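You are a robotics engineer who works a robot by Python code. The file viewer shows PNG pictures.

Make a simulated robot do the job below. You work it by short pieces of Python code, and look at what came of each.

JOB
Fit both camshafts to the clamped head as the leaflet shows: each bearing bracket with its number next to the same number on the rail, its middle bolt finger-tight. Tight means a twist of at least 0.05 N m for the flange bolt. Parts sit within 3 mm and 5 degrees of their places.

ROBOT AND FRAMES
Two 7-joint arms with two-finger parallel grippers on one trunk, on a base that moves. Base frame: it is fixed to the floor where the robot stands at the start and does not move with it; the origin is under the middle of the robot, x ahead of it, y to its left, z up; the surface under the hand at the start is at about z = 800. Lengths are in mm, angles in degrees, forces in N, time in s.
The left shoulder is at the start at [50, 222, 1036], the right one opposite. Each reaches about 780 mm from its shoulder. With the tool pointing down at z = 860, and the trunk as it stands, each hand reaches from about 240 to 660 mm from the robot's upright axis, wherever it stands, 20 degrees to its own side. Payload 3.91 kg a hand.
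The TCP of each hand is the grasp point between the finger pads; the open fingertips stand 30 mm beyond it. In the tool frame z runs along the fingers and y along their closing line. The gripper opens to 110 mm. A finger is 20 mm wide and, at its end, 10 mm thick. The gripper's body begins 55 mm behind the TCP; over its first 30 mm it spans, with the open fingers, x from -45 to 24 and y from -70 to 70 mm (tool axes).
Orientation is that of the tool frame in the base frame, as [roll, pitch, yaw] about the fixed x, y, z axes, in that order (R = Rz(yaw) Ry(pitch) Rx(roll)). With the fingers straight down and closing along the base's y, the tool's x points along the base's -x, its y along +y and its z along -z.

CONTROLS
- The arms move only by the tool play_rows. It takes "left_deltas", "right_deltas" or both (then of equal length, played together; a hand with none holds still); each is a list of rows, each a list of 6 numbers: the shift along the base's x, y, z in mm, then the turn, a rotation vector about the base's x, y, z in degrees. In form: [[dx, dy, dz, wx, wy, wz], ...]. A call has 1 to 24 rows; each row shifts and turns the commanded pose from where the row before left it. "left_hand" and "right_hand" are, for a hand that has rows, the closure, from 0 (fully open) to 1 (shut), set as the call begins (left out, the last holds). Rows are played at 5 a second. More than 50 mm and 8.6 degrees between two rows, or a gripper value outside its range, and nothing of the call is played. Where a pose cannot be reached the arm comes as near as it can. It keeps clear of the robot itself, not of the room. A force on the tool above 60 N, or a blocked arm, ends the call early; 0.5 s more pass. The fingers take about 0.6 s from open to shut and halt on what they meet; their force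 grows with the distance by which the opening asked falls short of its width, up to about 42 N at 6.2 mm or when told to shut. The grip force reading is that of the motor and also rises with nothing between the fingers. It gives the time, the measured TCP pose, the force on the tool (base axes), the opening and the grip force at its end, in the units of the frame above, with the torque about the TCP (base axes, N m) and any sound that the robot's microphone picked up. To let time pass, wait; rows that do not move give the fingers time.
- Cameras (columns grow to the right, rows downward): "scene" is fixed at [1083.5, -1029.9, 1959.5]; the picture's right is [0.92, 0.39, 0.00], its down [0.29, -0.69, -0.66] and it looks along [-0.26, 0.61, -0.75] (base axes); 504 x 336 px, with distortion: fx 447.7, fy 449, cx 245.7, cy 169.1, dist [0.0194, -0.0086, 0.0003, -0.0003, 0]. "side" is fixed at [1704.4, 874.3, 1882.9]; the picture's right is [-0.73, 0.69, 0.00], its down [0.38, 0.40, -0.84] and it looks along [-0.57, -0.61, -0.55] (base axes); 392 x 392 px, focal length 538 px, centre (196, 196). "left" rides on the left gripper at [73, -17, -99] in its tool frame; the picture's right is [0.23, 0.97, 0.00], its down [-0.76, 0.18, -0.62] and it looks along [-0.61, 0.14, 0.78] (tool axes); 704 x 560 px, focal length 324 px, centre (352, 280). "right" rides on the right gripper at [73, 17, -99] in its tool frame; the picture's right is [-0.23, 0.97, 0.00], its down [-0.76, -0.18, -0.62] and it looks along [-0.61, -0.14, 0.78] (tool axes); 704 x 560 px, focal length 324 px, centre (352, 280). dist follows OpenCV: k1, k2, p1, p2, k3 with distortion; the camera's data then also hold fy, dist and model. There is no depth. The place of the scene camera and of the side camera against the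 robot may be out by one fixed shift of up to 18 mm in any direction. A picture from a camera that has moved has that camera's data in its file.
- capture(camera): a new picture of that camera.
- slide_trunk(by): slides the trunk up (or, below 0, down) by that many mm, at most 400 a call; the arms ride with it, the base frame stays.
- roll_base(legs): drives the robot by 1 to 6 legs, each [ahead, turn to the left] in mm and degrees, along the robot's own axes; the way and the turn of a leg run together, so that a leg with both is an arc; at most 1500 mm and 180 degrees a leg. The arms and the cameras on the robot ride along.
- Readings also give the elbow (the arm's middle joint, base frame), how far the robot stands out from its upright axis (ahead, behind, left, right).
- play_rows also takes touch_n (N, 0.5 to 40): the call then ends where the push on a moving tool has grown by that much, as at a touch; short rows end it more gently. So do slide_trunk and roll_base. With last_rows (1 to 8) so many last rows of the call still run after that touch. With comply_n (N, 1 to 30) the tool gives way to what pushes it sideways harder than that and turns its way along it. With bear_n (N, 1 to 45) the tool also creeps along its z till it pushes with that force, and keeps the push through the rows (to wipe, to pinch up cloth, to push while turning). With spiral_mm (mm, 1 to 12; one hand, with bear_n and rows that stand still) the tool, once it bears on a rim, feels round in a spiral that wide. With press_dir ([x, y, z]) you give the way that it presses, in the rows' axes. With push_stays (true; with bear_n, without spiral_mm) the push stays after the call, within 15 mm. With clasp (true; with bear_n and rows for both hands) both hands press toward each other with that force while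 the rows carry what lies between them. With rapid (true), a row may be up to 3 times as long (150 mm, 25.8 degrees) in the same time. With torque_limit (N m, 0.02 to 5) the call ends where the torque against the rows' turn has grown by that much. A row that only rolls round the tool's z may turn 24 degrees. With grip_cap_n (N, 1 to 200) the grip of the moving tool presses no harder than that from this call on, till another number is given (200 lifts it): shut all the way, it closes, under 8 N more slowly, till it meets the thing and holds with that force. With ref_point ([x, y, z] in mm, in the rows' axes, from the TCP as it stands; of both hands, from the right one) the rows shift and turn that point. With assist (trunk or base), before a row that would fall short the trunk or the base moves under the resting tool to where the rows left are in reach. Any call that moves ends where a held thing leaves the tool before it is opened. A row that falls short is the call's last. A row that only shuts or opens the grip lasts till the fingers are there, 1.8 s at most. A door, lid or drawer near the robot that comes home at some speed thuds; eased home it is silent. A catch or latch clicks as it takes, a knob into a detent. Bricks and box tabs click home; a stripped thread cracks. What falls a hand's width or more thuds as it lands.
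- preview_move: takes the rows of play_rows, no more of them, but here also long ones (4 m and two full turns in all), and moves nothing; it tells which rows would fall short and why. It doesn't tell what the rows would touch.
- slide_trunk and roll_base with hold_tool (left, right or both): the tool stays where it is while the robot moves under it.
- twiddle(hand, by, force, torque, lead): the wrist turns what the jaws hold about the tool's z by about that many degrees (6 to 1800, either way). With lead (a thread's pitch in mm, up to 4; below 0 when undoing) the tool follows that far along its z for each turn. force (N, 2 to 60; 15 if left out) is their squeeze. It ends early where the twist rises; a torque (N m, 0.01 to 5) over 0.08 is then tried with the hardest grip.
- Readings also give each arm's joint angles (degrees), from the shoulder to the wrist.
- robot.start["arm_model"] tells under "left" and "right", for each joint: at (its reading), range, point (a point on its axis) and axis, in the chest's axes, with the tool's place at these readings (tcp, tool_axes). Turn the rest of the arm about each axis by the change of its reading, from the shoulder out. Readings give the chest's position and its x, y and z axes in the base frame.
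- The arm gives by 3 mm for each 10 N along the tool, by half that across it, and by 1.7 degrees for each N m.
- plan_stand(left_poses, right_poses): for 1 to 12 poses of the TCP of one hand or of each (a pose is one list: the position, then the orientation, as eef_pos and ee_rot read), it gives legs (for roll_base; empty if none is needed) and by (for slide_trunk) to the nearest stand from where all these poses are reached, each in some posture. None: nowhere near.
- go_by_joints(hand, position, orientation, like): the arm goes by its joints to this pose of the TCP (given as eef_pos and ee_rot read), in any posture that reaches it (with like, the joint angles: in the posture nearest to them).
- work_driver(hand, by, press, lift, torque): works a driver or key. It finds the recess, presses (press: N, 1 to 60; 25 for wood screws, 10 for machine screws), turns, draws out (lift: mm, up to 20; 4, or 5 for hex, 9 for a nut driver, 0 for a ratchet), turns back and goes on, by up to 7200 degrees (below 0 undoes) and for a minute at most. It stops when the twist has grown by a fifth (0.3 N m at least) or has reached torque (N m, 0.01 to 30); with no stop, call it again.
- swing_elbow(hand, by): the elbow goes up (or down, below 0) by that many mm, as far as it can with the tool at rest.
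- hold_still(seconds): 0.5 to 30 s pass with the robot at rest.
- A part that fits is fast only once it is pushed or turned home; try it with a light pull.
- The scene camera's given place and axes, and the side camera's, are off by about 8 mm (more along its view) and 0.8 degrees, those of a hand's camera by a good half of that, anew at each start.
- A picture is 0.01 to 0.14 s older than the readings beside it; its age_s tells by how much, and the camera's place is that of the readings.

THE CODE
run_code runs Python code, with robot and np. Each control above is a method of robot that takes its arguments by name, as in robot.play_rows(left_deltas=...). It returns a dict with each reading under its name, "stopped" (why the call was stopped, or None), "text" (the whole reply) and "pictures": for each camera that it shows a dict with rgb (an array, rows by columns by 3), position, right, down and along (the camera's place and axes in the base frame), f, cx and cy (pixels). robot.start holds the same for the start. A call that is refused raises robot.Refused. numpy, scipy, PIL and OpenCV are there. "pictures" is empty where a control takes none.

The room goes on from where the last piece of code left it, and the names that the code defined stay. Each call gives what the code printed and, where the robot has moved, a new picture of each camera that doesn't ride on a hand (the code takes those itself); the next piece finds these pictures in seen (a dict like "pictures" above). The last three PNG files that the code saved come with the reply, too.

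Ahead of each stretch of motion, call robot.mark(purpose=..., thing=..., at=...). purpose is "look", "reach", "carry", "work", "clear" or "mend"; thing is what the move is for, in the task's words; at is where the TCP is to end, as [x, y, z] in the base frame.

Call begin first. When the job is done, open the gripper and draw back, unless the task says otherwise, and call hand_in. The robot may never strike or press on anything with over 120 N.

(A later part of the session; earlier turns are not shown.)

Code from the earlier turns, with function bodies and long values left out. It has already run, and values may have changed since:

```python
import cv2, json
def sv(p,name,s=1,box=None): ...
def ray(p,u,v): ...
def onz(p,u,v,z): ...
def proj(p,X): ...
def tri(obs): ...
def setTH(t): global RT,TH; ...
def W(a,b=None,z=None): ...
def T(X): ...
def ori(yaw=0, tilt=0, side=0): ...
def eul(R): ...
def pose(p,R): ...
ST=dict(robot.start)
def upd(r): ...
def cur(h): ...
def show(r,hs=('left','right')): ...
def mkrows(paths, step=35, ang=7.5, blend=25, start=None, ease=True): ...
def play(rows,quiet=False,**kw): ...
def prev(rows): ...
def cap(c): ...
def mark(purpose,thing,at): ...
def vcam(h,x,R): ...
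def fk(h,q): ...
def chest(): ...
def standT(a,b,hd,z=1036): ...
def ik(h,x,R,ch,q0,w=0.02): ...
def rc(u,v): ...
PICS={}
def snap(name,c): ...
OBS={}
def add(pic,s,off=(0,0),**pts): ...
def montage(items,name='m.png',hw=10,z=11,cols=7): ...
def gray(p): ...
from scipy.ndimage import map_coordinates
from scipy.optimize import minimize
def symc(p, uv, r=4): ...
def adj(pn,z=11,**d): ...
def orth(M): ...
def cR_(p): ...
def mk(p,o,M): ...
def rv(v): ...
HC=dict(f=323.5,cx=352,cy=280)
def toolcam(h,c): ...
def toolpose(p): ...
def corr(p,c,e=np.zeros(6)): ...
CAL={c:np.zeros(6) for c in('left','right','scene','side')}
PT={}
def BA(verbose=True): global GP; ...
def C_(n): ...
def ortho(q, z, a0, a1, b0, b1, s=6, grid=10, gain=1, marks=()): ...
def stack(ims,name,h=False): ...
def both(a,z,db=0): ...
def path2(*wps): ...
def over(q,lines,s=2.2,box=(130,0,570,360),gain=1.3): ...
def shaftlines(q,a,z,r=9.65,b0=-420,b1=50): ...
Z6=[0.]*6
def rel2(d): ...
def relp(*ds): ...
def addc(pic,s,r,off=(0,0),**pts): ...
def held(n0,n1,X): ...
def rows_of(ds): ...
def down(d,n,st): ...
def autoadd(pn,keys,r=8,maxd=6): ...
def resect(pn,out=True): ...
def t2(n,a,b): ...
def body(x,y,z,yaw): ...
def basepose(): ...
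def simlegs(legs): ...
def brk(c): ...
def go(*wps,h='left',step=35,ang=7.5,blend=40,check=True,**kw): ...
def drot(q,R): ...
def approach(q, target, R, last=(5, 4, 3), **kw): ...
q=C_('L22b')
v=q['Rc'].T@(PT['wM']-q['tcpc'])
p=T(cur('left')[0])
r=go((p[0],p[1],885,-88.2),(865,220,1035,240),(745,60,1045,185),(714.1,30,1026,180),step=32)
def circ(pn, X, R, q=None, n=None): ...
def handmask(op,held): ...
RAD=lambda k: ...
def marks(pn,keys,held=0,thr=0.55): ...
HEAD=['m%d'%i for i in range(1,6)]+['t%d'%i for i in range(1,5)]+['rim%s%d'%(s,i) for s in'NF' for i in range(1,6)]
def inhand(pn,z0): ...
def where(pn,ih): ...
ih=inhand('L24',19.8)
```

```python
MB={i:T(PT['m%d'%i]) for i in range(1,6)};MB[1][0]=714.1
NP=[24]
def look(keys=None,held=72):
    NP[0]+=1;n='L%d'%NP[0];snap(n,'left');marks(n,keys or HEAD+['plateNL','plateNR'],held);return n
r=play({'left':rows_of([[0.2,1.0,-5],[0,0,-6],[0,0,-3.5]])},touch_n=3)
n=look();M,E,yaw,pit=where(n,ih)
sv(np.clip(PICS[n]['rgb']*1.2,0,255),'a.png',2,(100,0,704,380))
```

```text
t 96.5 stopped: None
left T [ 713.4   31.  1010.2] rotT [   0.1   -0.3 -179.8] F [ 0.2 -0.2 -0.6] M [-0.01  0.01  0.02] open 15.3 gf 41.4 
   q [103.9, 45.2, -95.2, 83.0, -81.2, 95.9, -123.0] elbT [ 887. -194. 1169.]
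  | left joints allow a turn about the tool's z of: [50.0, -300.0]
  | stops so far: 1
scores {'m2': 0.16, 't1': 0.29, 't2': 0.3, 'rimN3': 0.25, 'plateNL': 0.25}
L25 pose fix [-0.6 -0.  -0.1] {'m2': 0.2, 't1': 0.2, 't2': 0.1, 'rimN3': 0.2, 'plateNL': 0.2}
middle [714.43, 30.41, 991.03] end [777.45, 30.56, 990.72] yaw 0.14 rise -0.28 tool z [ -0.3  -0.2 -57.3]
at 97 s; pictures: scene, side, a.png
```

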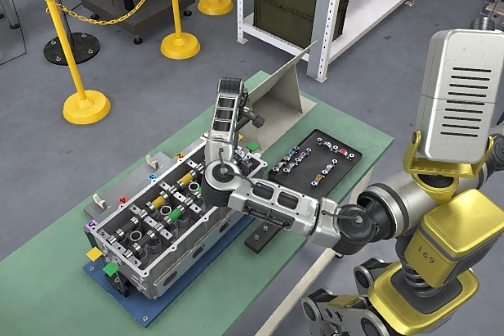

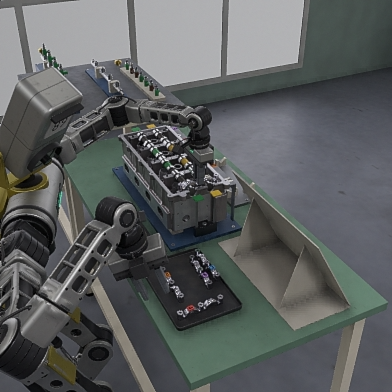

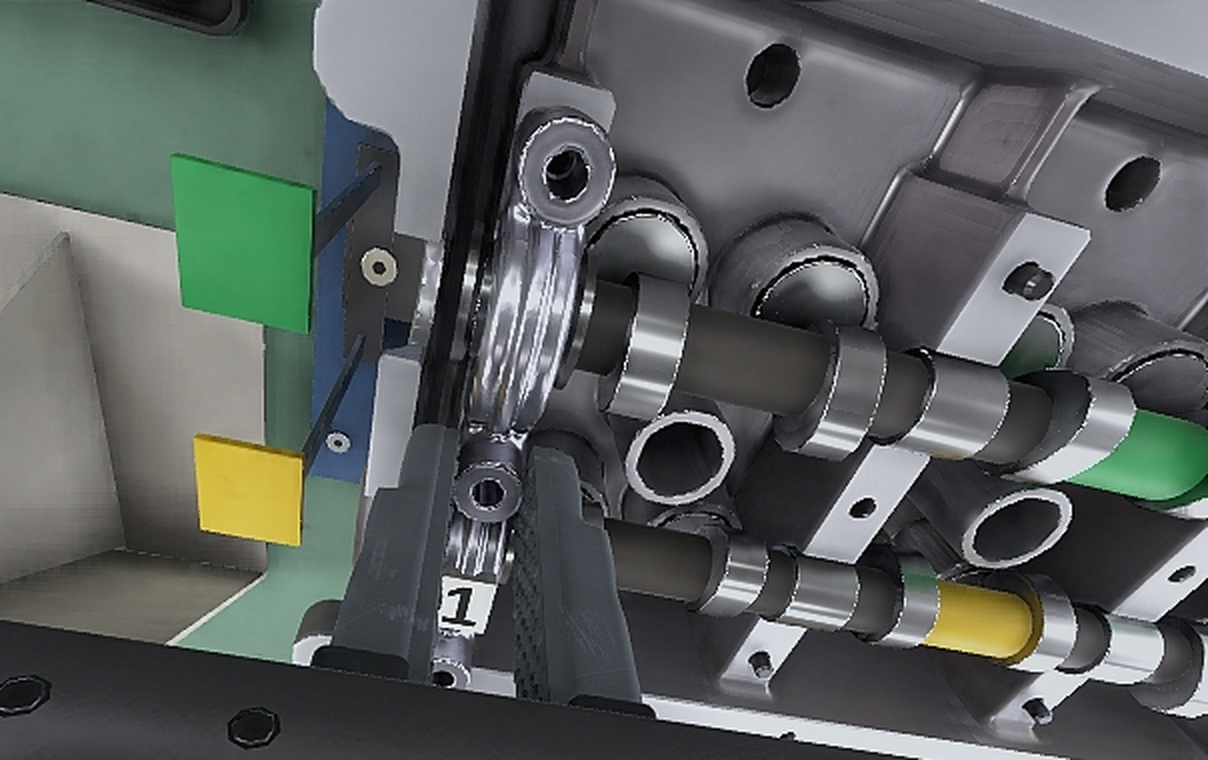

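```python
r=play({'left':rows_of([[-0.2,-0.3,-1.5]]+[[0,0,-2]]*7)},touch_n=8)
n=look();ih2=inhand(n,19.8);M,E,yaw,pit=where(n,ih2)
sv(np.clip(PICS[n]['rgb']*1.2,0,255),'a.png',2,(100,0,704,380))
```

```text
t 98.7 stopped: stopped in row 8 (left hand): the force on the tool changed by as much as was asked; the commanded pose now lies on the row's line, as far along as the tool got
left T [ 712.4   30.8 1002.9] rotT [   0.1   -0.1 -180. ] F [ 0.3 -0.1  1.1] M [-0.03  0.06 -0.03] open 15.3 gf 41.8 
   q [102.9, 45.2, -95.3, 82.9, -81.6, 95.1, -123.1] elbT [ 885. -198. 1164.]
  | left joints allow a turn about the tool's z of: [50.0, -300.0]
  | stops so far: 1
  | stopped in row 8 (left hand): the force on the tool changed by as much as was asked; the commanded pose now lies on the row's line, as far along as the tool got
scores {'m2': 0.18, 't1': 0.29, 't2': 0.31, 'rimN3': 0.22, 'plateNL': 0.27}
L26 pose fix [ 0.6  0.6 -0.3] {'m2': 0.2, 't1': 0.3, 't2': 0.2, 'rimN3': 0.0, 'plateNL': 0.1}
 boss 63 [383.5  88.1] 0.33 [63.87, 0.12, 19.8]
 boss 0 [344.  246.8] 0.42 [0.97, 0.05, 19.8]
middle [713.59, 31.0, 983.1] end [776.5, 30.99, 983.0] yaw -0.01 rise -0.09 tool z [ -0.1  -0.1 -57.3]
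at 99 s; pictures: scene, side, a.png
```

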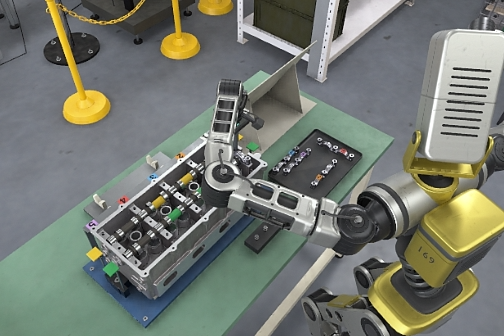

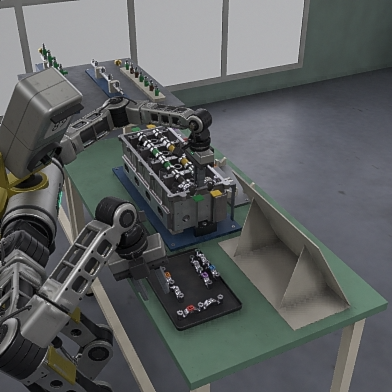

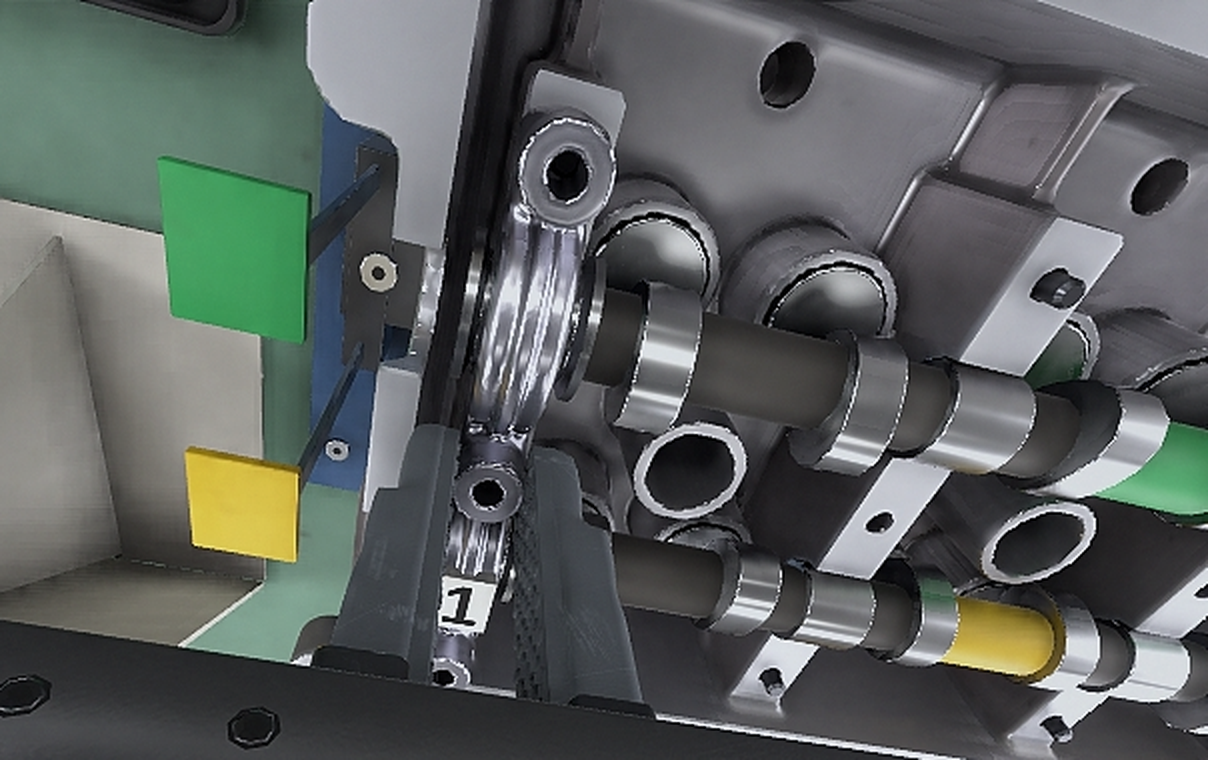

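```python
def ring(X,R,z=None,n=60):
    X=np.array(X,float).copy()
    if z is not None:X[2]=z
    return [X+[R*np.cos(t),R*np.sin(t),0] for t in np.linspace(0,6.283,n)]
q=C_('L21')
a=over(q,[ring(PT[k],8.2,z,40) for k in('bN','pN','oA') for z in(825.2,803.2)],s=8,box=(100,70,270,170),gain=3.5)
q=C_('R18');b=over(q,[ring(PT[k],8.2,z,30) for k in('rN','oN','pA','bA') for z in(825.2,803.2)],s=8,box=(200,265,400,345),gain=2.5)
stack([a,b],'a.png');print(T(PT['tabNL']),T(PT['tabFL']))
```

```text
[393.  579.9 801.3] [1008.   582.9  798.7]
at 99 s; pictures: a.png
```

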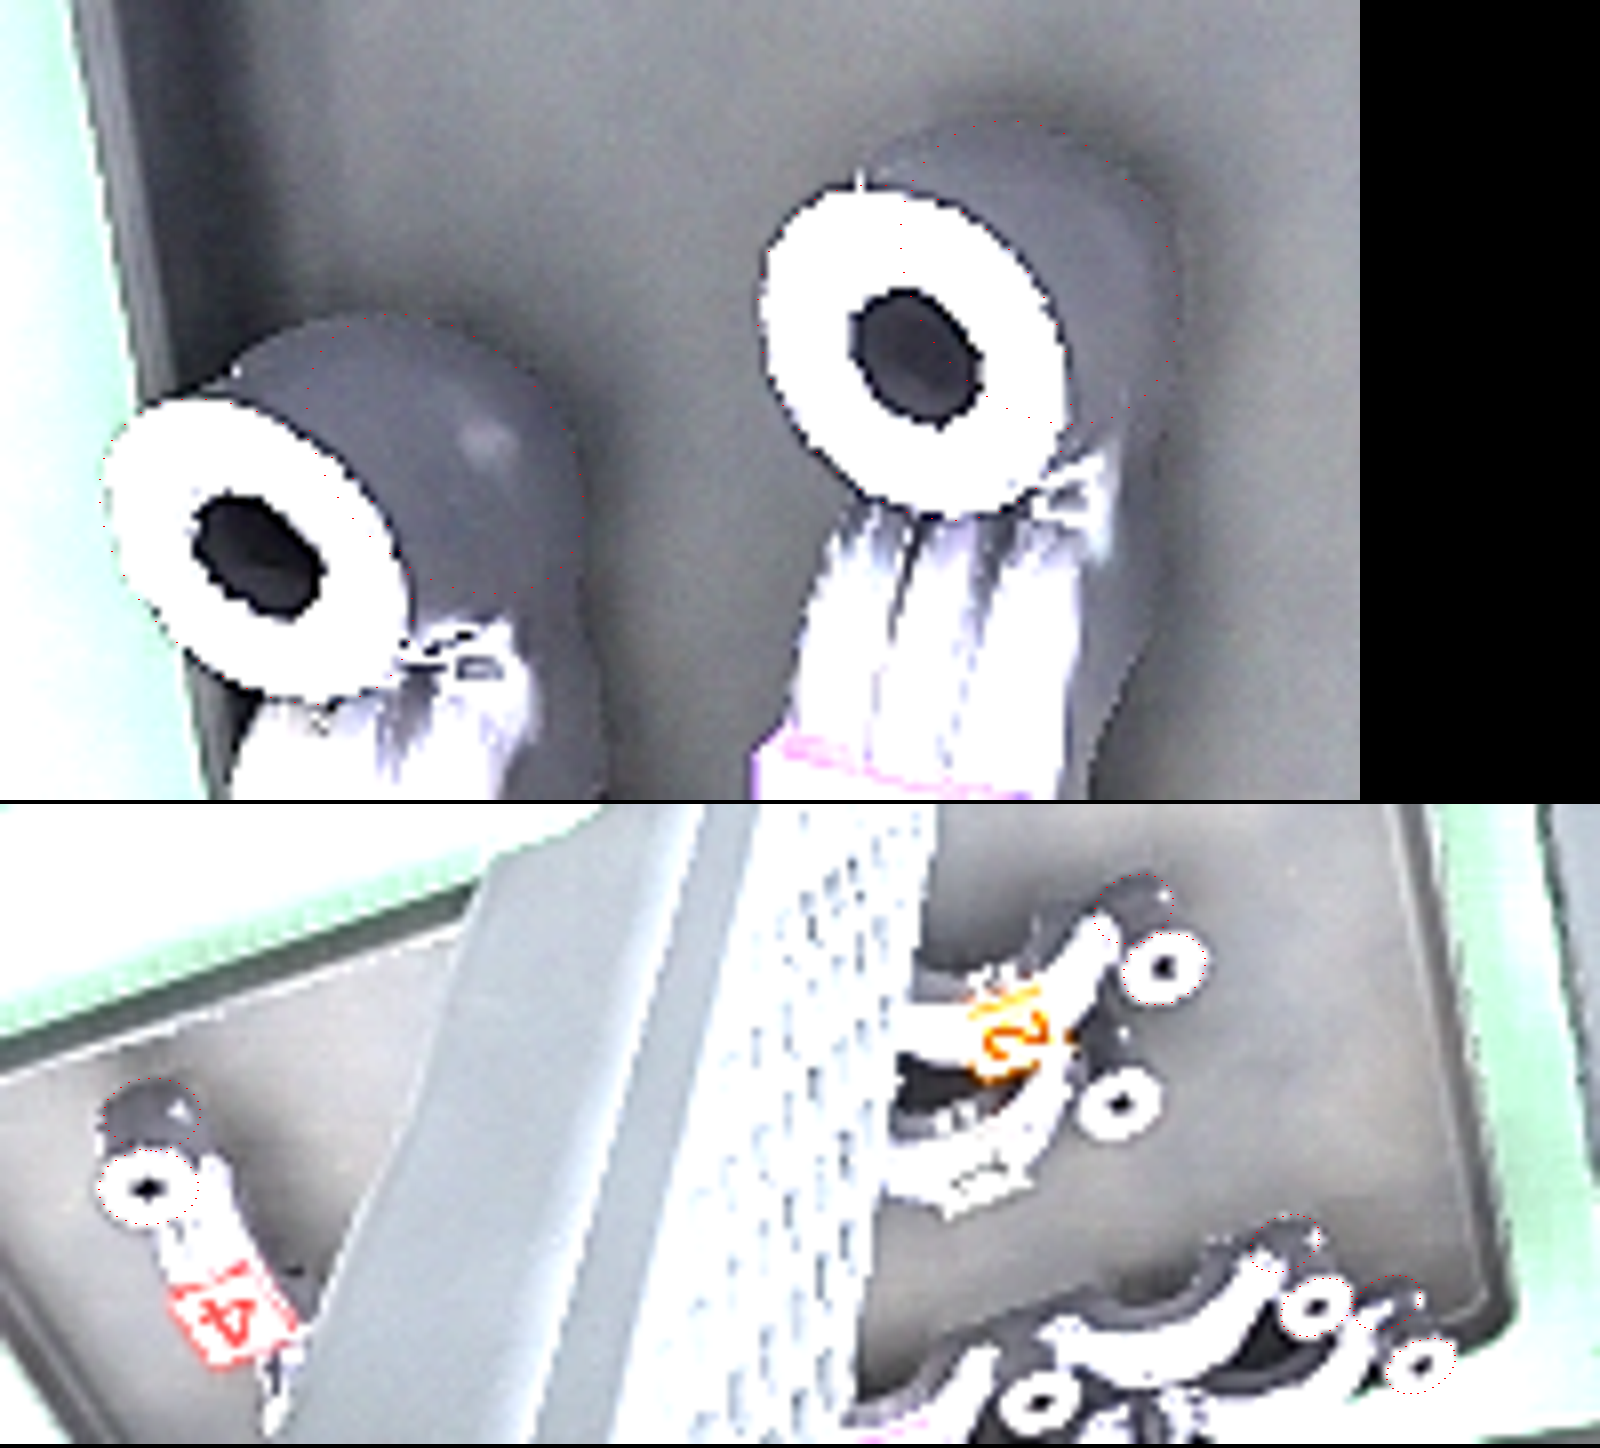

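```python
def clo(w): return float(1-w/110)
def leave_to(thing_done,thing,wps,op=20.5,at=None):
    p=T(cur('left')[0]);R=cur('left')[1]
    rows=mkrows({'left':[(W(p[0],p[1],p[2]+35),R)]+[(W(*w[:3]),ori(w[3])) for w in wps]},step=36,blend=30);pv=prev(rows)
    if 'every row' not in pv['text']: raise RuntimeError('short')
    mark('clear',thing_done,W(p[0],p[1],p[2]+35))
    play({'left':[Z6]},quiet=True,left_hand=clo(op));print('open',ST['left_opening'])
    assert ST['left_opening']>op-2
    mark('reach',thing,W(*(at or wps[-1][:3])))
    return play(rows)
c,yw,_,_=brk('o')
r=leave_to('bearing bracket 1','bearing bracket 2',[(865,195,1035,240),(c[0]+1.2,c[1],925,yw),(c[0]+1.2,c[1],872,yw)])
def findbrk(pn,c):
    q=C_(pn);m=handmask(ST['left_opening'],0);out={}
    for e in 'AMN':
        uv,s=circ(pn,PT[c+e],8.8,q);X=T(onz(q,*uv,PT[c+e][2]));print(' ',c+e,X.round(1).tolist(),round(s,2),'hidden' if m[int(uv[1]),int(uv[0])] else '')
        if s<.6 and not m[int(uv[1]),int(uv[0])]: out[e]=X
    t={'A':-63.05,'M':0,'N':63.05};ts=np.array([t[e] for e in out]);X=np.array(list(out.values()))
    d=np.polyfit(ts,X,1)[0];d/=np.linalg.norm(d)
    return (X-ts[:,None]*d).mean(0),np.degrees(np.arctan2(d[1],d[0]))
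n=look(['pN','pM','bN','bM'],0);c,yw=findbrk(n,'o');print(c,yw,T(C_(n)['tcpc']))
sv(np.clip(PICS[n]['rgb']*1.4,0,255),'a.png',2,(0,0,704,380))
```

```text
preview: every row is in reach
open 19.9
t 103.3 stopped: None
left T [915.6 260.9 872. ] rotT [  0.2   0.  -89.1] F [-0.7 -0.3 -0.8] M [ 0.02  0.01 -0.02] open 20.4 gf 0.0 
   q [96.5, 8.8, -107.6, 95.3, -84.7, 72.9, 14.7] elbT [ 868.  -12. 1146.]
  | left joints allow a turn about the tool's z of: [180.0, -160.0]
  | stops so far: 1
scores {'pN': 0.25, 'pM': 0.23, 'bN': 0.28, 'bM': 0.22}
L27 pose fix [ 0.4  0.6 -0.1] {'pN': 0.2, 'pM': 0.1, 'bN': 0.1, 'bM': 0.1}
  oA [914.3, 323.5, 825.1] 0.31 
  oM [914.7, 260.6, 825.1] 0.43 
  oN [915.3, 197.6, 825.1] 0.46 
[914.8 260.6 825.1] -89.50986118912942 [915.5 261.2 871.7]
at 103 s; pictures: scene, side, a.png
```

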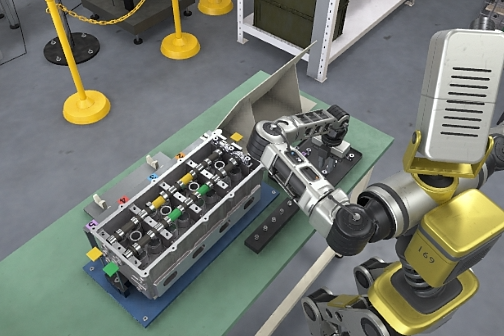

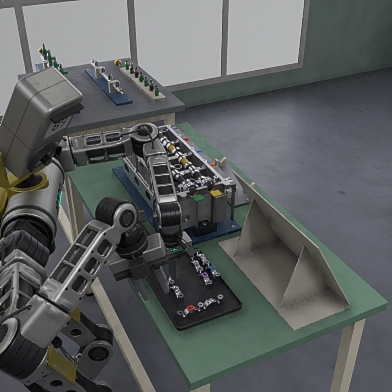

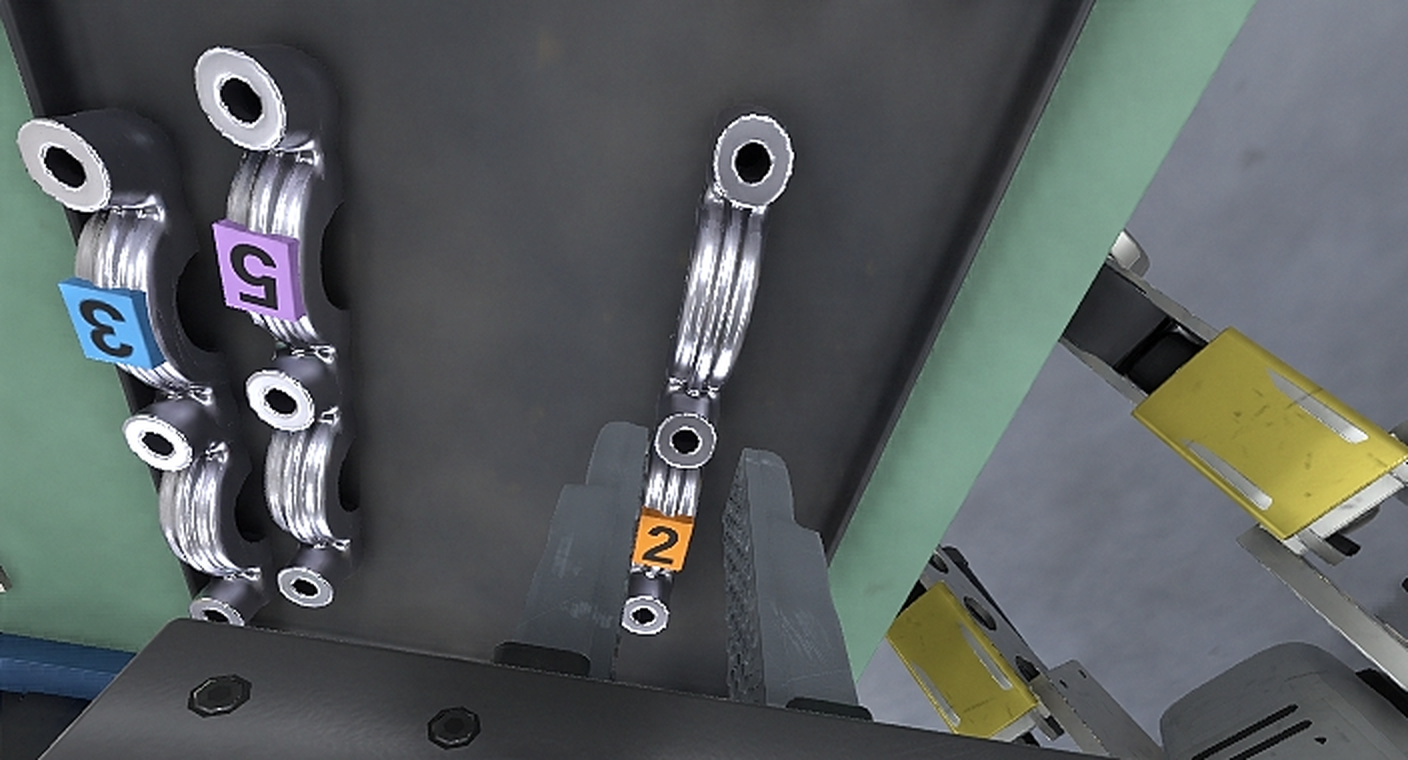

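```python
def grip_bracket(n,c,yw,depth,op,keys,off=(0,0)):
    r=approach(C_(n),[c[0]+off[0],c[1]+off[1],c[2]+30-depth],ori(yw),touch_n=5,left_hand=clo(op))
    n=look(keys or ['m1'],0);q=C_(n);v=q['Rc'].T@(W(c)-q['tcpc']);print('boss in tool',v)
    assert not r['stopped'] and abs(v[1])<3 and abs(v[0])<3.5
    play({'left':[Z6]*2},quiet=True,left_hand=1);print('opening',ST['left_opening'],ST['left_gripper_force']);assert 13<ST['left_opening']<18
    NP[0]+=1;n='L%d'%NP[0];snap(n,'left');return n,v[2],inhand(n,v[2])
n1,z0,ih=grip_bracket(n,c,yw,10.5,28,['pN','pM','bM'])
p=T(cur('left')[0]);mark('carry','bearing bracket 2',W(714.2,-77,1003))
r=go((p[0],p[1],885,yw),(880,190,1035,240),(725,-65,1048,182),(714.2-ih[1][0],-77,994.5+z0,180),step=32,blend=30)
n=look();ih2=inhand(n,z0);M,E,yaw,pit=where(n,ih2)
stack([over(C_(n1),[],s=2,gain=1.4,box=(230,0,470,380)),over(C_(n),[ring(W(714.1+d,30.1,983.1),8.2) for d in(-63,0,63)],s=2,gain=1.2,box=(0,0,660,380))],'a.png',True)
```

```text
delta [ -0.7  -0.6 -27.1] [-0.   0.2 -0.5]
t 104.9 stopped: None
left T [913.8 260.5 847.5] rotT [ -0.3  -0.3 -89.6] F [ 0.4 -0.2 -0.3] M [-0.    0.01  0.  ] open 28.1 gf 0.1 
   q [94.1, 8.0, -109.7, 93.9, -87.3, 71.0, 14.3] elbT [ 869.   -9. 1136.]
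  | left joints allow a turn about the tool's z of: [180.0, -160.0]
  | stops so far: 1
scores {'pN': 0.23, 'pM': 0.23, 'bM': 0.21}
L28 pose fix [ 0.   0.3 -0.4] {'pN': 0.0, 'pM': 0.1, 'bM': 0.1}
boss in tool [-0.1  1.4 21.6]
opening 15.5 41.4
 boss 63 [382.   89.9] 0.27 [63.07, -0.03, 21.6]
 boss 0 [343.6 246.2] 0.43 [0.13, 0.0, 21.6]
preview: every row is in reach
t 110.1 stopped: None
left T [ 714.7  -76.3 1016.1] rotT [  -0.1    0.2 -179.8] F [-0.4  0.2 -0.6] M [-0.    0.01  0.02] open 15.5 gf 41.8 
   q [106.0, 60.5, -95.7, 86.9, -82.3, 98.8, -134.1] elbT [ 924. -264. 1158.]
  | left joints allow a turn about the tool's z of: [30.0, -300.0]
  | stops so far: 1
scores {'m1': 0.83, 'm3': 0.18, 'm4': 0.15, 't1': 0.29, 't2': 0.27, 't3': 0.32, 'rimN4': 0.2, 'plateNL': 0.96, 'plateNR': 0.87}
L30 pose fix [-0.3  0.4 -0.3] {'m3': 0.3, 'm4': 0.3, 't1': 0.1, 't2': 0.1, 't3': 1.0, 'rimN4': 0.2}
 boss 63 [382.2  90.1] 0.44 [63.01, 0.03, 21.6]
 boss 0 [343.5 246.3] 0.54 [0.04, -0.04, 21.6]
middle [714.64, -76.97, 994.13] end [777.61, -76.76, 994.42] yaw 0.20 rise 0.26 tool z [  0.3   0.1 -57.3]
at 110 s; pictures: scene, side, a.png
```

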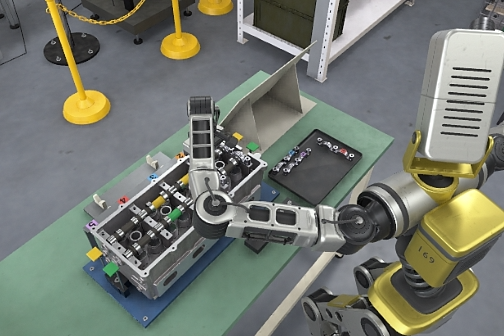

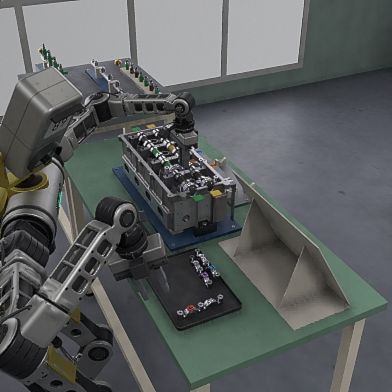

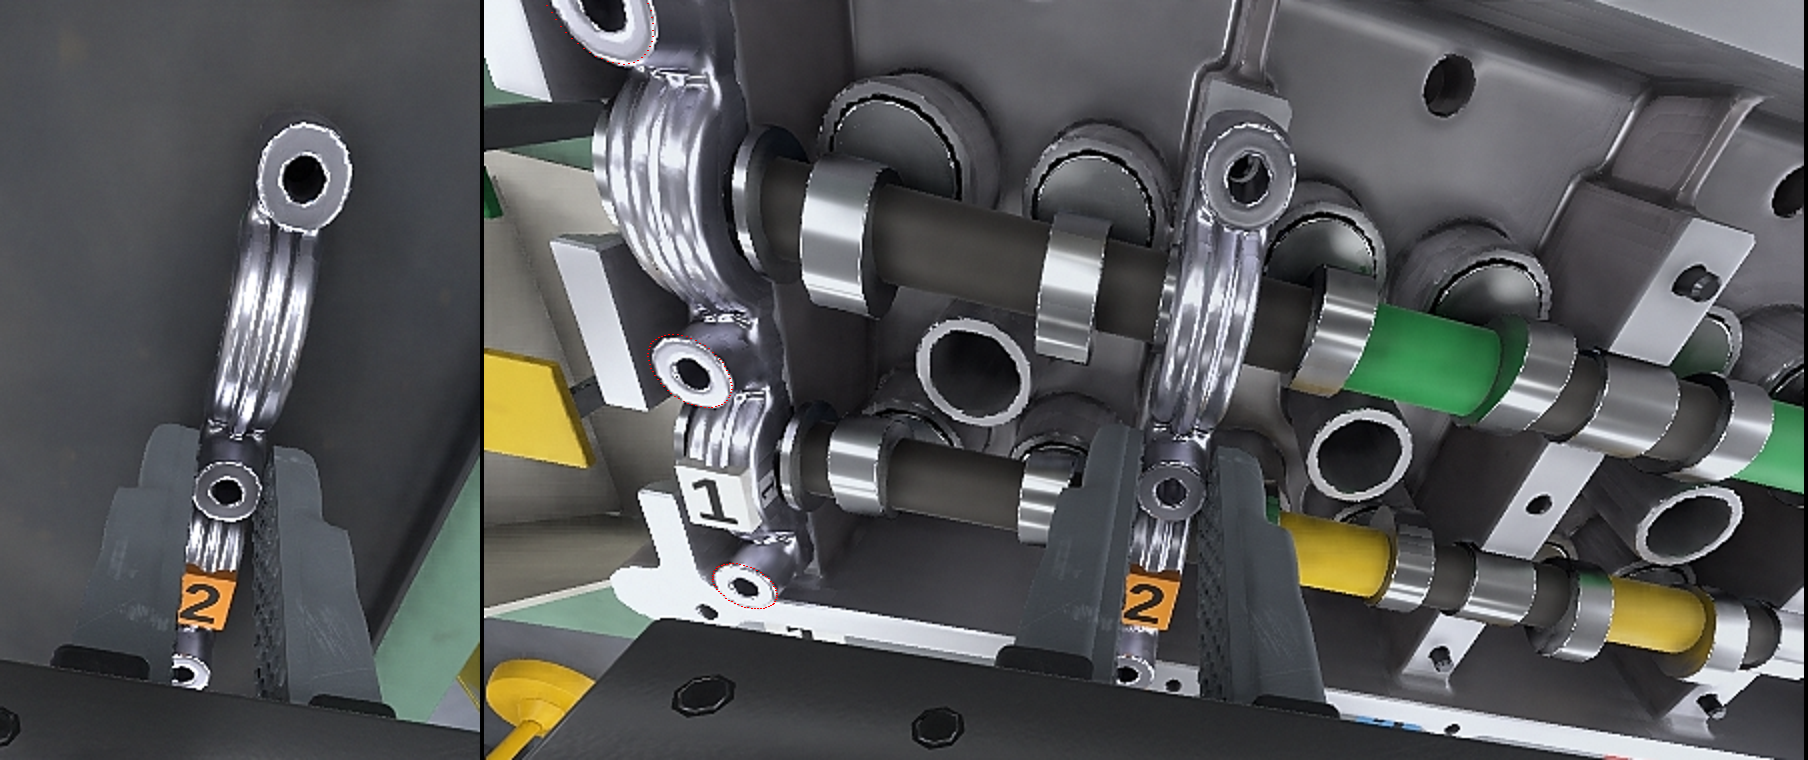

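```python
HEAD.remove('m1')
def seat(i,M,yaw,z0):
    d=MB[i][:2]-M[:2];k=int(np.ceil((M[2]-983.1+3-1.5)/2.2))
    r=play({'left':rows_of([[d[0],d[1],-1.5,0,0,0.08-yaw]]+[[0,0,-2.2]]*k)},touch_n=8)
    n=look();return n,where(n,inhand(n,z0))
n,(M,E,yaw,pit)=seat(2,M,yaw,z0)
stack([over(C_(n),[],s=2,gain=1.2,box=(0,0,660,380)),stack([ortho(C_(k),812,755,800,300,360,7,grid=5,gain=2.2) for k in('L20','L21','L27')],None,True)],'a.png')
```

```text
t 112.1 stopped: stopped in row 7 (left hand): the force on the tool changed by as much as was asked; the commanded pose now lies on the row's line, as far along as the tool got
left T [ 714.4  -75.4 1004.7] rotT [  0.1  -0.2 179.9] F [-0.2 -0.2  0.8] M [0.02 0.09 0.01] open 15.5 gf 42.4 
   q [104.7, 60.8, -95.9, 87.8, -83.3, 97.2, -134.0] elbT [ 926. -268. 1154.]
  | left joints allow a turn about the tool's z of: [30.0, -300.0]
  | stops so far: 1
  | stopped in row 7 (left hand): the force on the tool changed by as much as was asked; the commanded pose now lies on the row's line, as far along as the tool got
scores {'m3': 0.2, 't1': 0.32, 't2': 0.28, 't3': 0.34, 'rimN4': 0.18, 'plateNL': 0.93, 'plateNR': 0.98}
L31 pose fix [-0.2 -0.4 -0.5] {'m3': 0.4, 't1': 0.2, 't2': 0.1, 't3': 1.0, 'rimN4': 0.3}
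 boss 63 [382.2  89.9] 0.34 [63.08, 0.03, 21.6]
 boss 0 [343.7 246.1] 0.42 [0.18, 0.04, 21.6]
middle [714.25, -76.08, 983.22] end [777.15, -76.22, 982.93] yaw -0.13 rise -0.26 tool z [ -0.3  -0.1 -57.3]
at 112 s; pictures: scene, side, a.png
```

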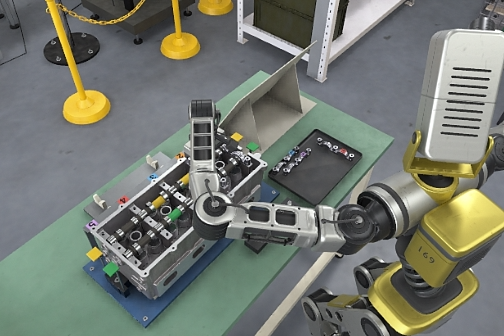

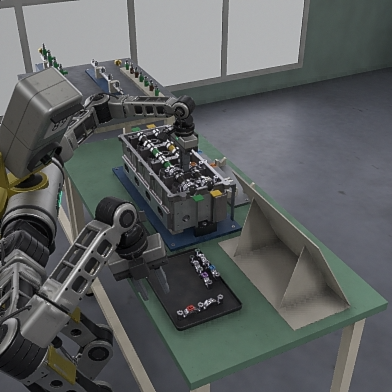

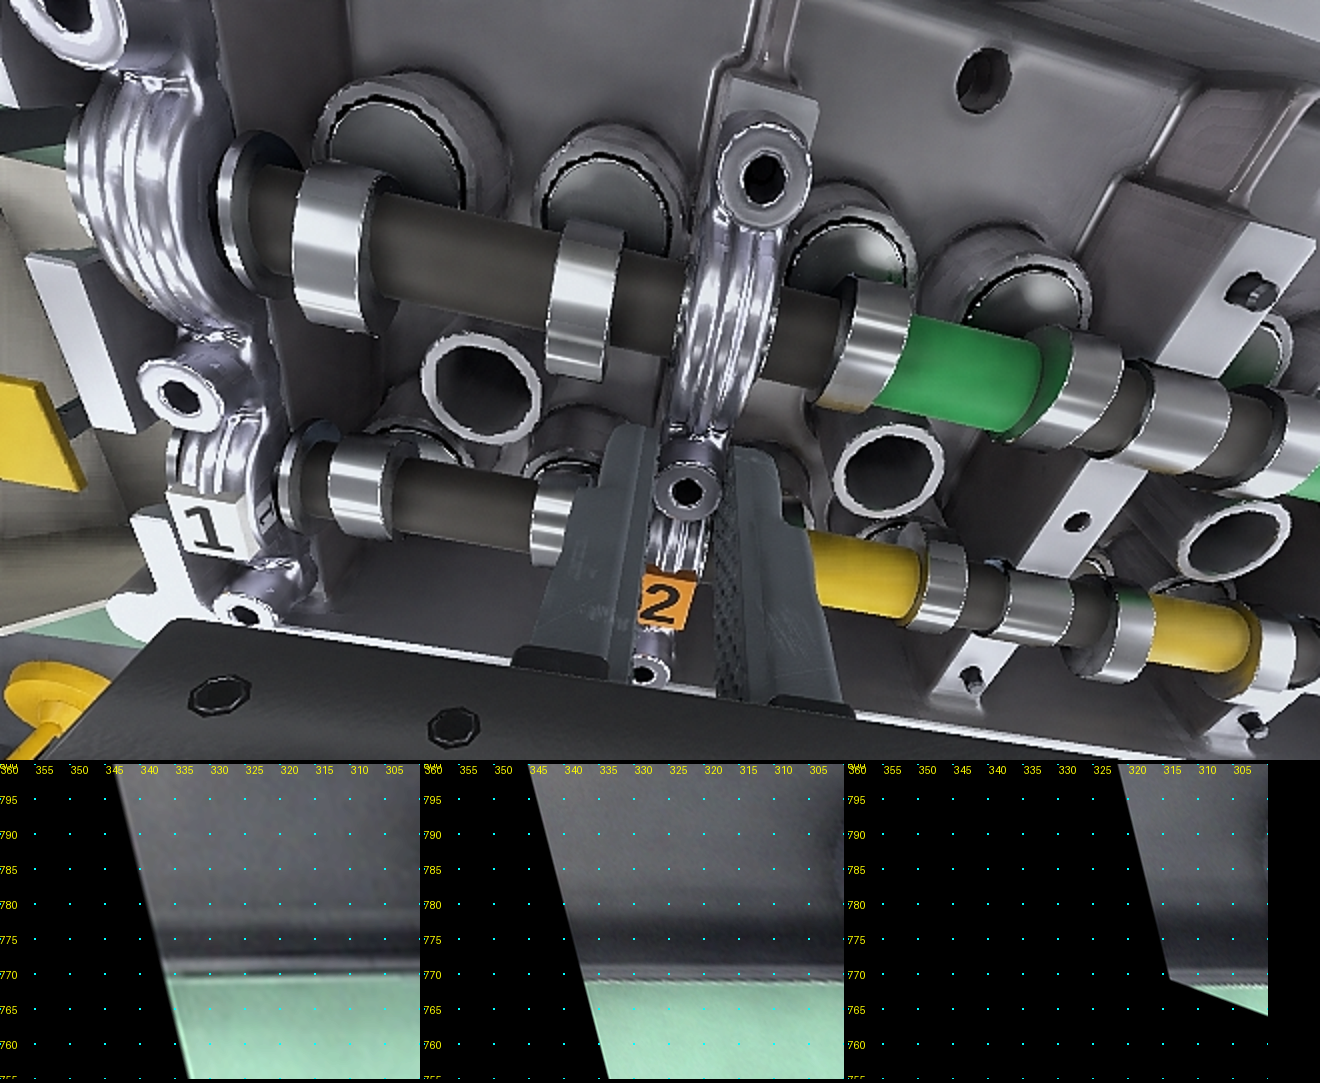

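```python
HEAD.remove('m2');SEAT={1:np.array([713.6,31.0]),2:M[:2].copy()}
c,yw,_,_=brk('p')
r=leave_to('bearing bracket 2','bearing bracket 5',[(805,195,1040,245),(c[0]+.7,c[1],950,yw+180),(c[0]+.7,c[1],870,yw+180)],op=24)
n=look(['pN','pM','pA','bN','bM','bA'],0);c,yw=findbrk(n,'p');print(c,yw,T(C_(n)['tcpc']))
sv(np.clip(PICS[n]['rgb']*1.4,0,255),'a.png',2,(0,0,704,380))
```

```text
preview: every row is in reach
open 23.4
t 116.5 stopped: None
left T [818.1 246.6 870.6] rotT [ -0.1   0.4 -91.9] F [0.2 0.5 0.4] M [-0.03  0.01 -0.02] open 23.4 gf 0.2 
   q [92.9, 13.0, -105.3, 79.8, -84.6, 75.6, -7.2] elbT [ 866.  -29. 1127.]
  | left joints allow a turn about the tool's z of: [160.0, -180.0]
  | stops so far: 1
scores {'pN': 0.33, 'pM': 0.44, 'bN': 0.22}
L32 pose fix [-0.1 -0.7  0.2] {'pN': 0.1, 'pM': 0.4, 'bN': 0.3}
  pA [813.3, 184.8, 825.1] 0.35 
  pM [815.7, 247.7, 825.1] 0.44 
  pN [818.1, 310.5, 825.1] 0.33 
[815.7 247.7 825.1] 87.84665308333703 [817.7 246.1 869.9]
at 117 s; pictures: scene, side, a.png
```

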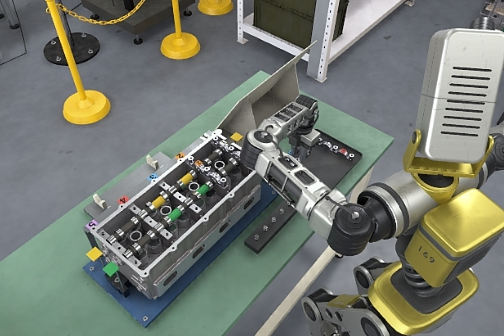

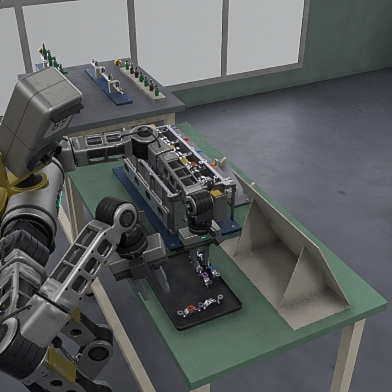

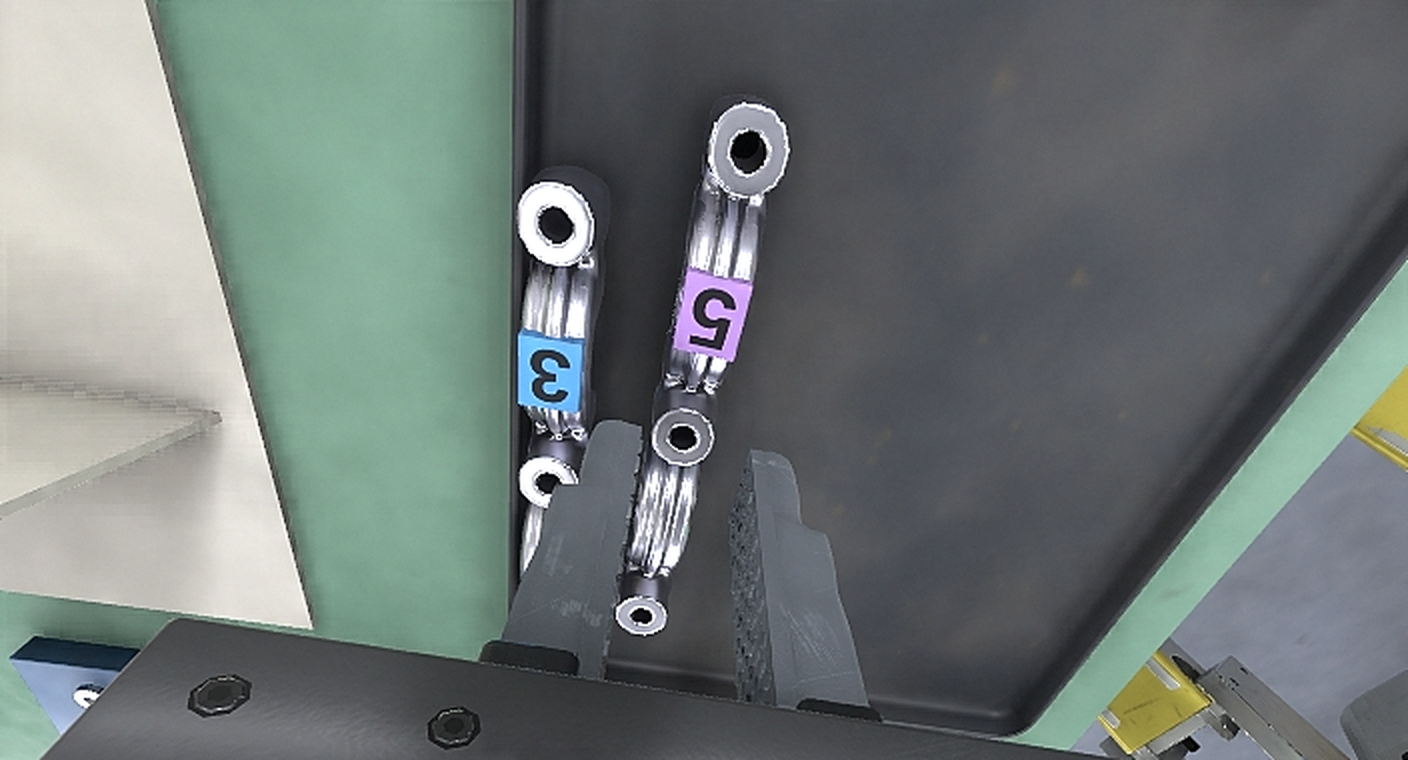

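```python
n1,z0,ih=grip_bracket(n,c,yw+180,8.3,23.6,['pN','bN'],off=(0.4,0))
p=T(cur('left')[0]);mark('carry','bearing bracket 5',W(714.5,-395.8,1005))
r=go((p[0],p[1],885,yw+180),(810,190,1045,295),(725,-30,1055,325),(714.5,-375,1052,358),(714.5+ih[1][0],-395.3,998+z0,360),step=36,blend=30)
n=look();ih2=inhand(n,z0);M,E,yaw,pit=where(n,ih2)
stack([over(C_(n1),[],s=2,gain=1.4,box=(230,0,470,380)),over(C_(n),[],s=2,gain=1.2,box=(0,0,660,380))],'a.png',True)
```

```text
delta [ -1.6   1.6 -23.1] [-0.4 -0.2 -0.2]
t 117.9 stopped: None
left T [815.4 248.5 847.5] rotT [  0.2   0.2 -92.1] F [-0.3 -0.5 -0.1] M [-0.01  0.01  0.02] open 23.4 gf 0.1 
   q [90.4, 11.8, -106.3, 77.1, -85.7, 74.2, -8.3] elbT [ 864.  -26. 1116.]
  | left joints allow a turn about the tool's z of: [160.0, -180.0]
  | stops so far: 1
scores {'pN': 0.32, 'bN': 0.36}
L33 pose fix [-0.3 -0.2 -0.2] {'pN': 0.1, 'bN': 0.1}
boss in tool [-0.3  0.9 21.7]
opening 15.9 41.9
 boss 63 [381.5  91.3] 0.3 [62.61, -0.08, 21.71]
 boss 0 [343.6 246.9] 0.45 [-0.31, 0.09, 21.71]
preview: every row is in reach
t 124.6 stopped: None
left T [ 713.8 -395.4 1018.5] rotT [-0.2  0.   0.2] F [-0.3 -1.1 -0.8] M [0.03 0.02 0.02] open 15.9 gf 40.9 
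   q [120.1, 76.1, -110.9, 48.1, -90.7, 101.0, -10.2] elbT [ 987. -325. 1155.]
  | left joints allow a turn about the tool's z of: [160.0, -180.0]
  | stops so far: 1
scores {'m3': 0.17, 'm4': 0.17, 't3': 0.36, 't4': 0.32, 'rimN4': 0.23, 'rimF2': 0.42}
L35 pose fix [ 0.   0.1 -0.4] {'m3': 0.5, 'm4': 0.4, 't3': 0.7, 't4': 0.4, 'rimN4': 0.2, 'rimF2': 0.7}
 boss 63 [381.4  90.8] 0.43 [62.75, -0.15, 21.71]
 boss 0 [343.3 248.1] 0.56 [-0.97, 0.07, 21.71]
middle [714.83, -396.09, 996.13] end [651.11, -396.64, 996.1] yaw 0.49 rise 0.02 tool z [  0.   -0.2 -57.3]
at 125 s; pictures: scene, side, a.png
```

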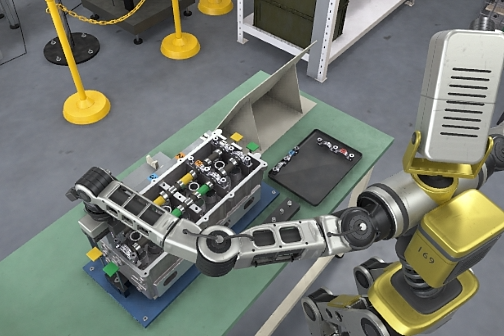

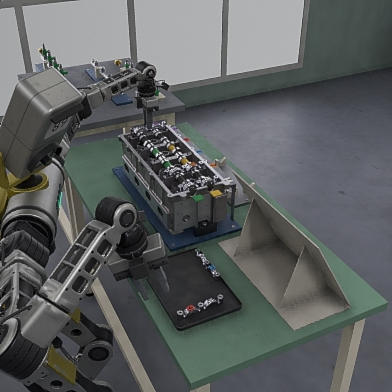

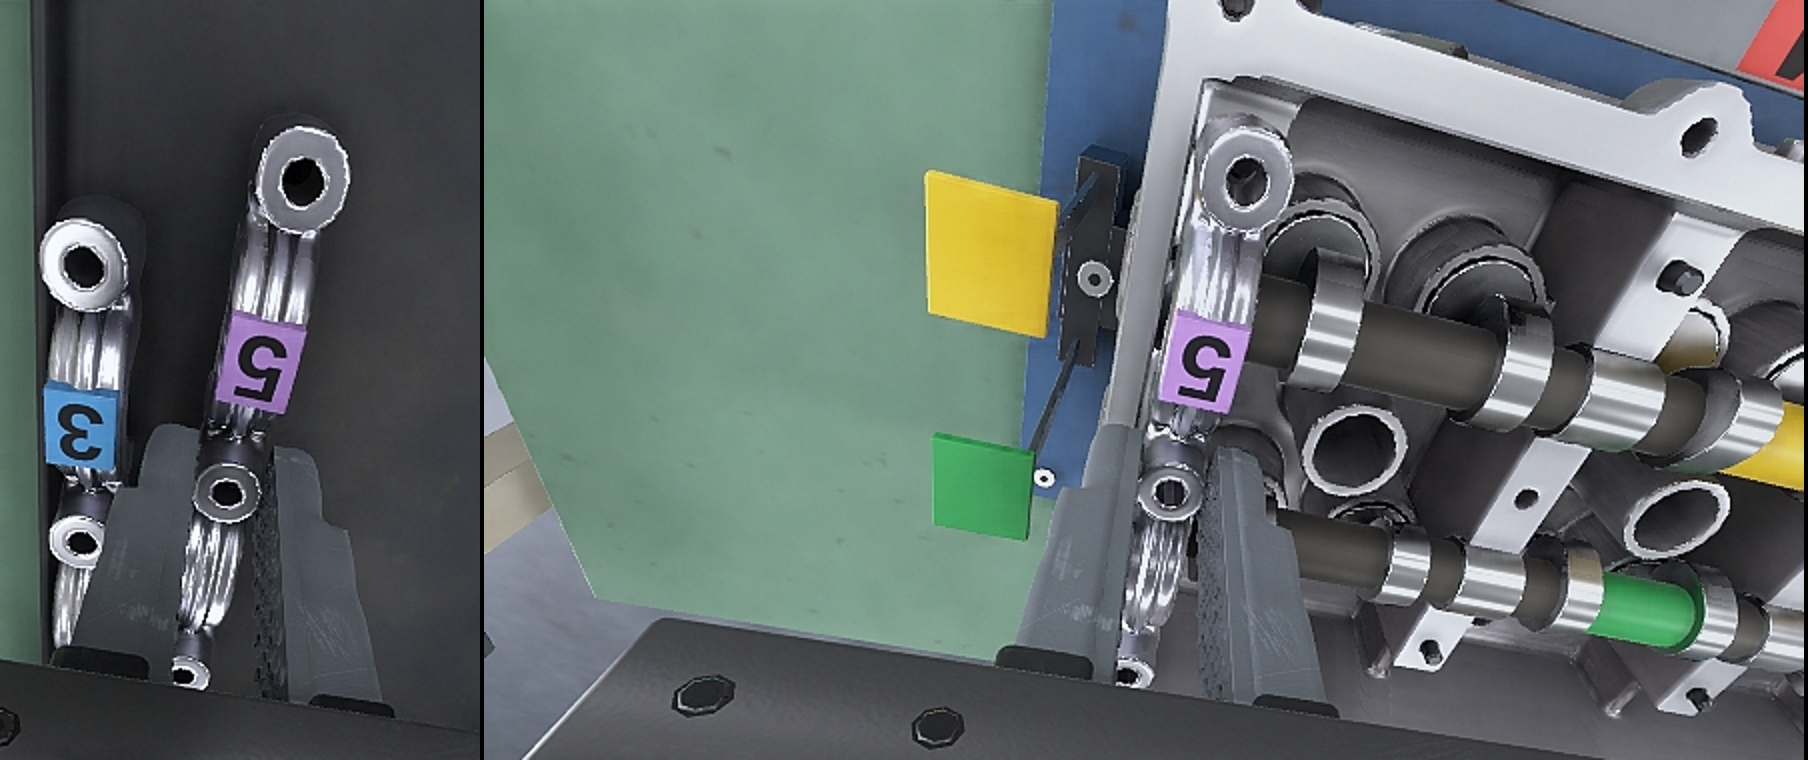

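```python
M,E,yaw,pit=where(n,ih);MB[5][1]=-395.4
n,(M,E,yaw,pit)=seat(5,M,yaw,z0)
stack([over(C_(n),[],s=2,gain=1.2,box=(100,0,704,380))],'a.png')
```

```text
middle [714.17, -396.08, 996.13] end [651.24, -396.57, 996.1] yaw 0.45 rise 0.02 tool z [  0.   -0.2 -57.3]
t 126.4 stopped: None
left T [ 713.2 -395.  1006.5] rotT [-0.1  0.1 -0.2] F [-0.  -2.3  7.7] M [ 0.08 -0.16  0.  ] open 15.9 gf 42.1 
   q [118.2, 77.1, -110.9, 49.5, -89.8, 98.9, -9.8] elbT [ 992. -327. 1151.]
  | left joints allow a turn about the tool's z of: [160.0, -180.0]
  | stops so far: 1
scores {'m4': 0.2, 't3': 0.39, 't4': 0.32, 'rimN4': 0.25, 'rimF2': 0.4}
L36 pose fix [ 1.2  0.6 -0.9] {'m4': 0.6, 't3': 0.6, 't4': 0.5, 'rimN4': 0.6, 'rimF2': 0.5}
 boss 63 [381.4  90.9] 0.35 [62.73, -0.15, 21.71]
 boss 0 [343.4 246.7] 0.45 [-0.21, -0.02, 21.71]
middle [713.69, -394.76, 983.05] end [650.75, -394.82, 983.15] yaw 0.06 rise -0.10 tool z [ -0.1  -0.1 -57.3]
at 126 s; pictures: scene, side, a.png
```

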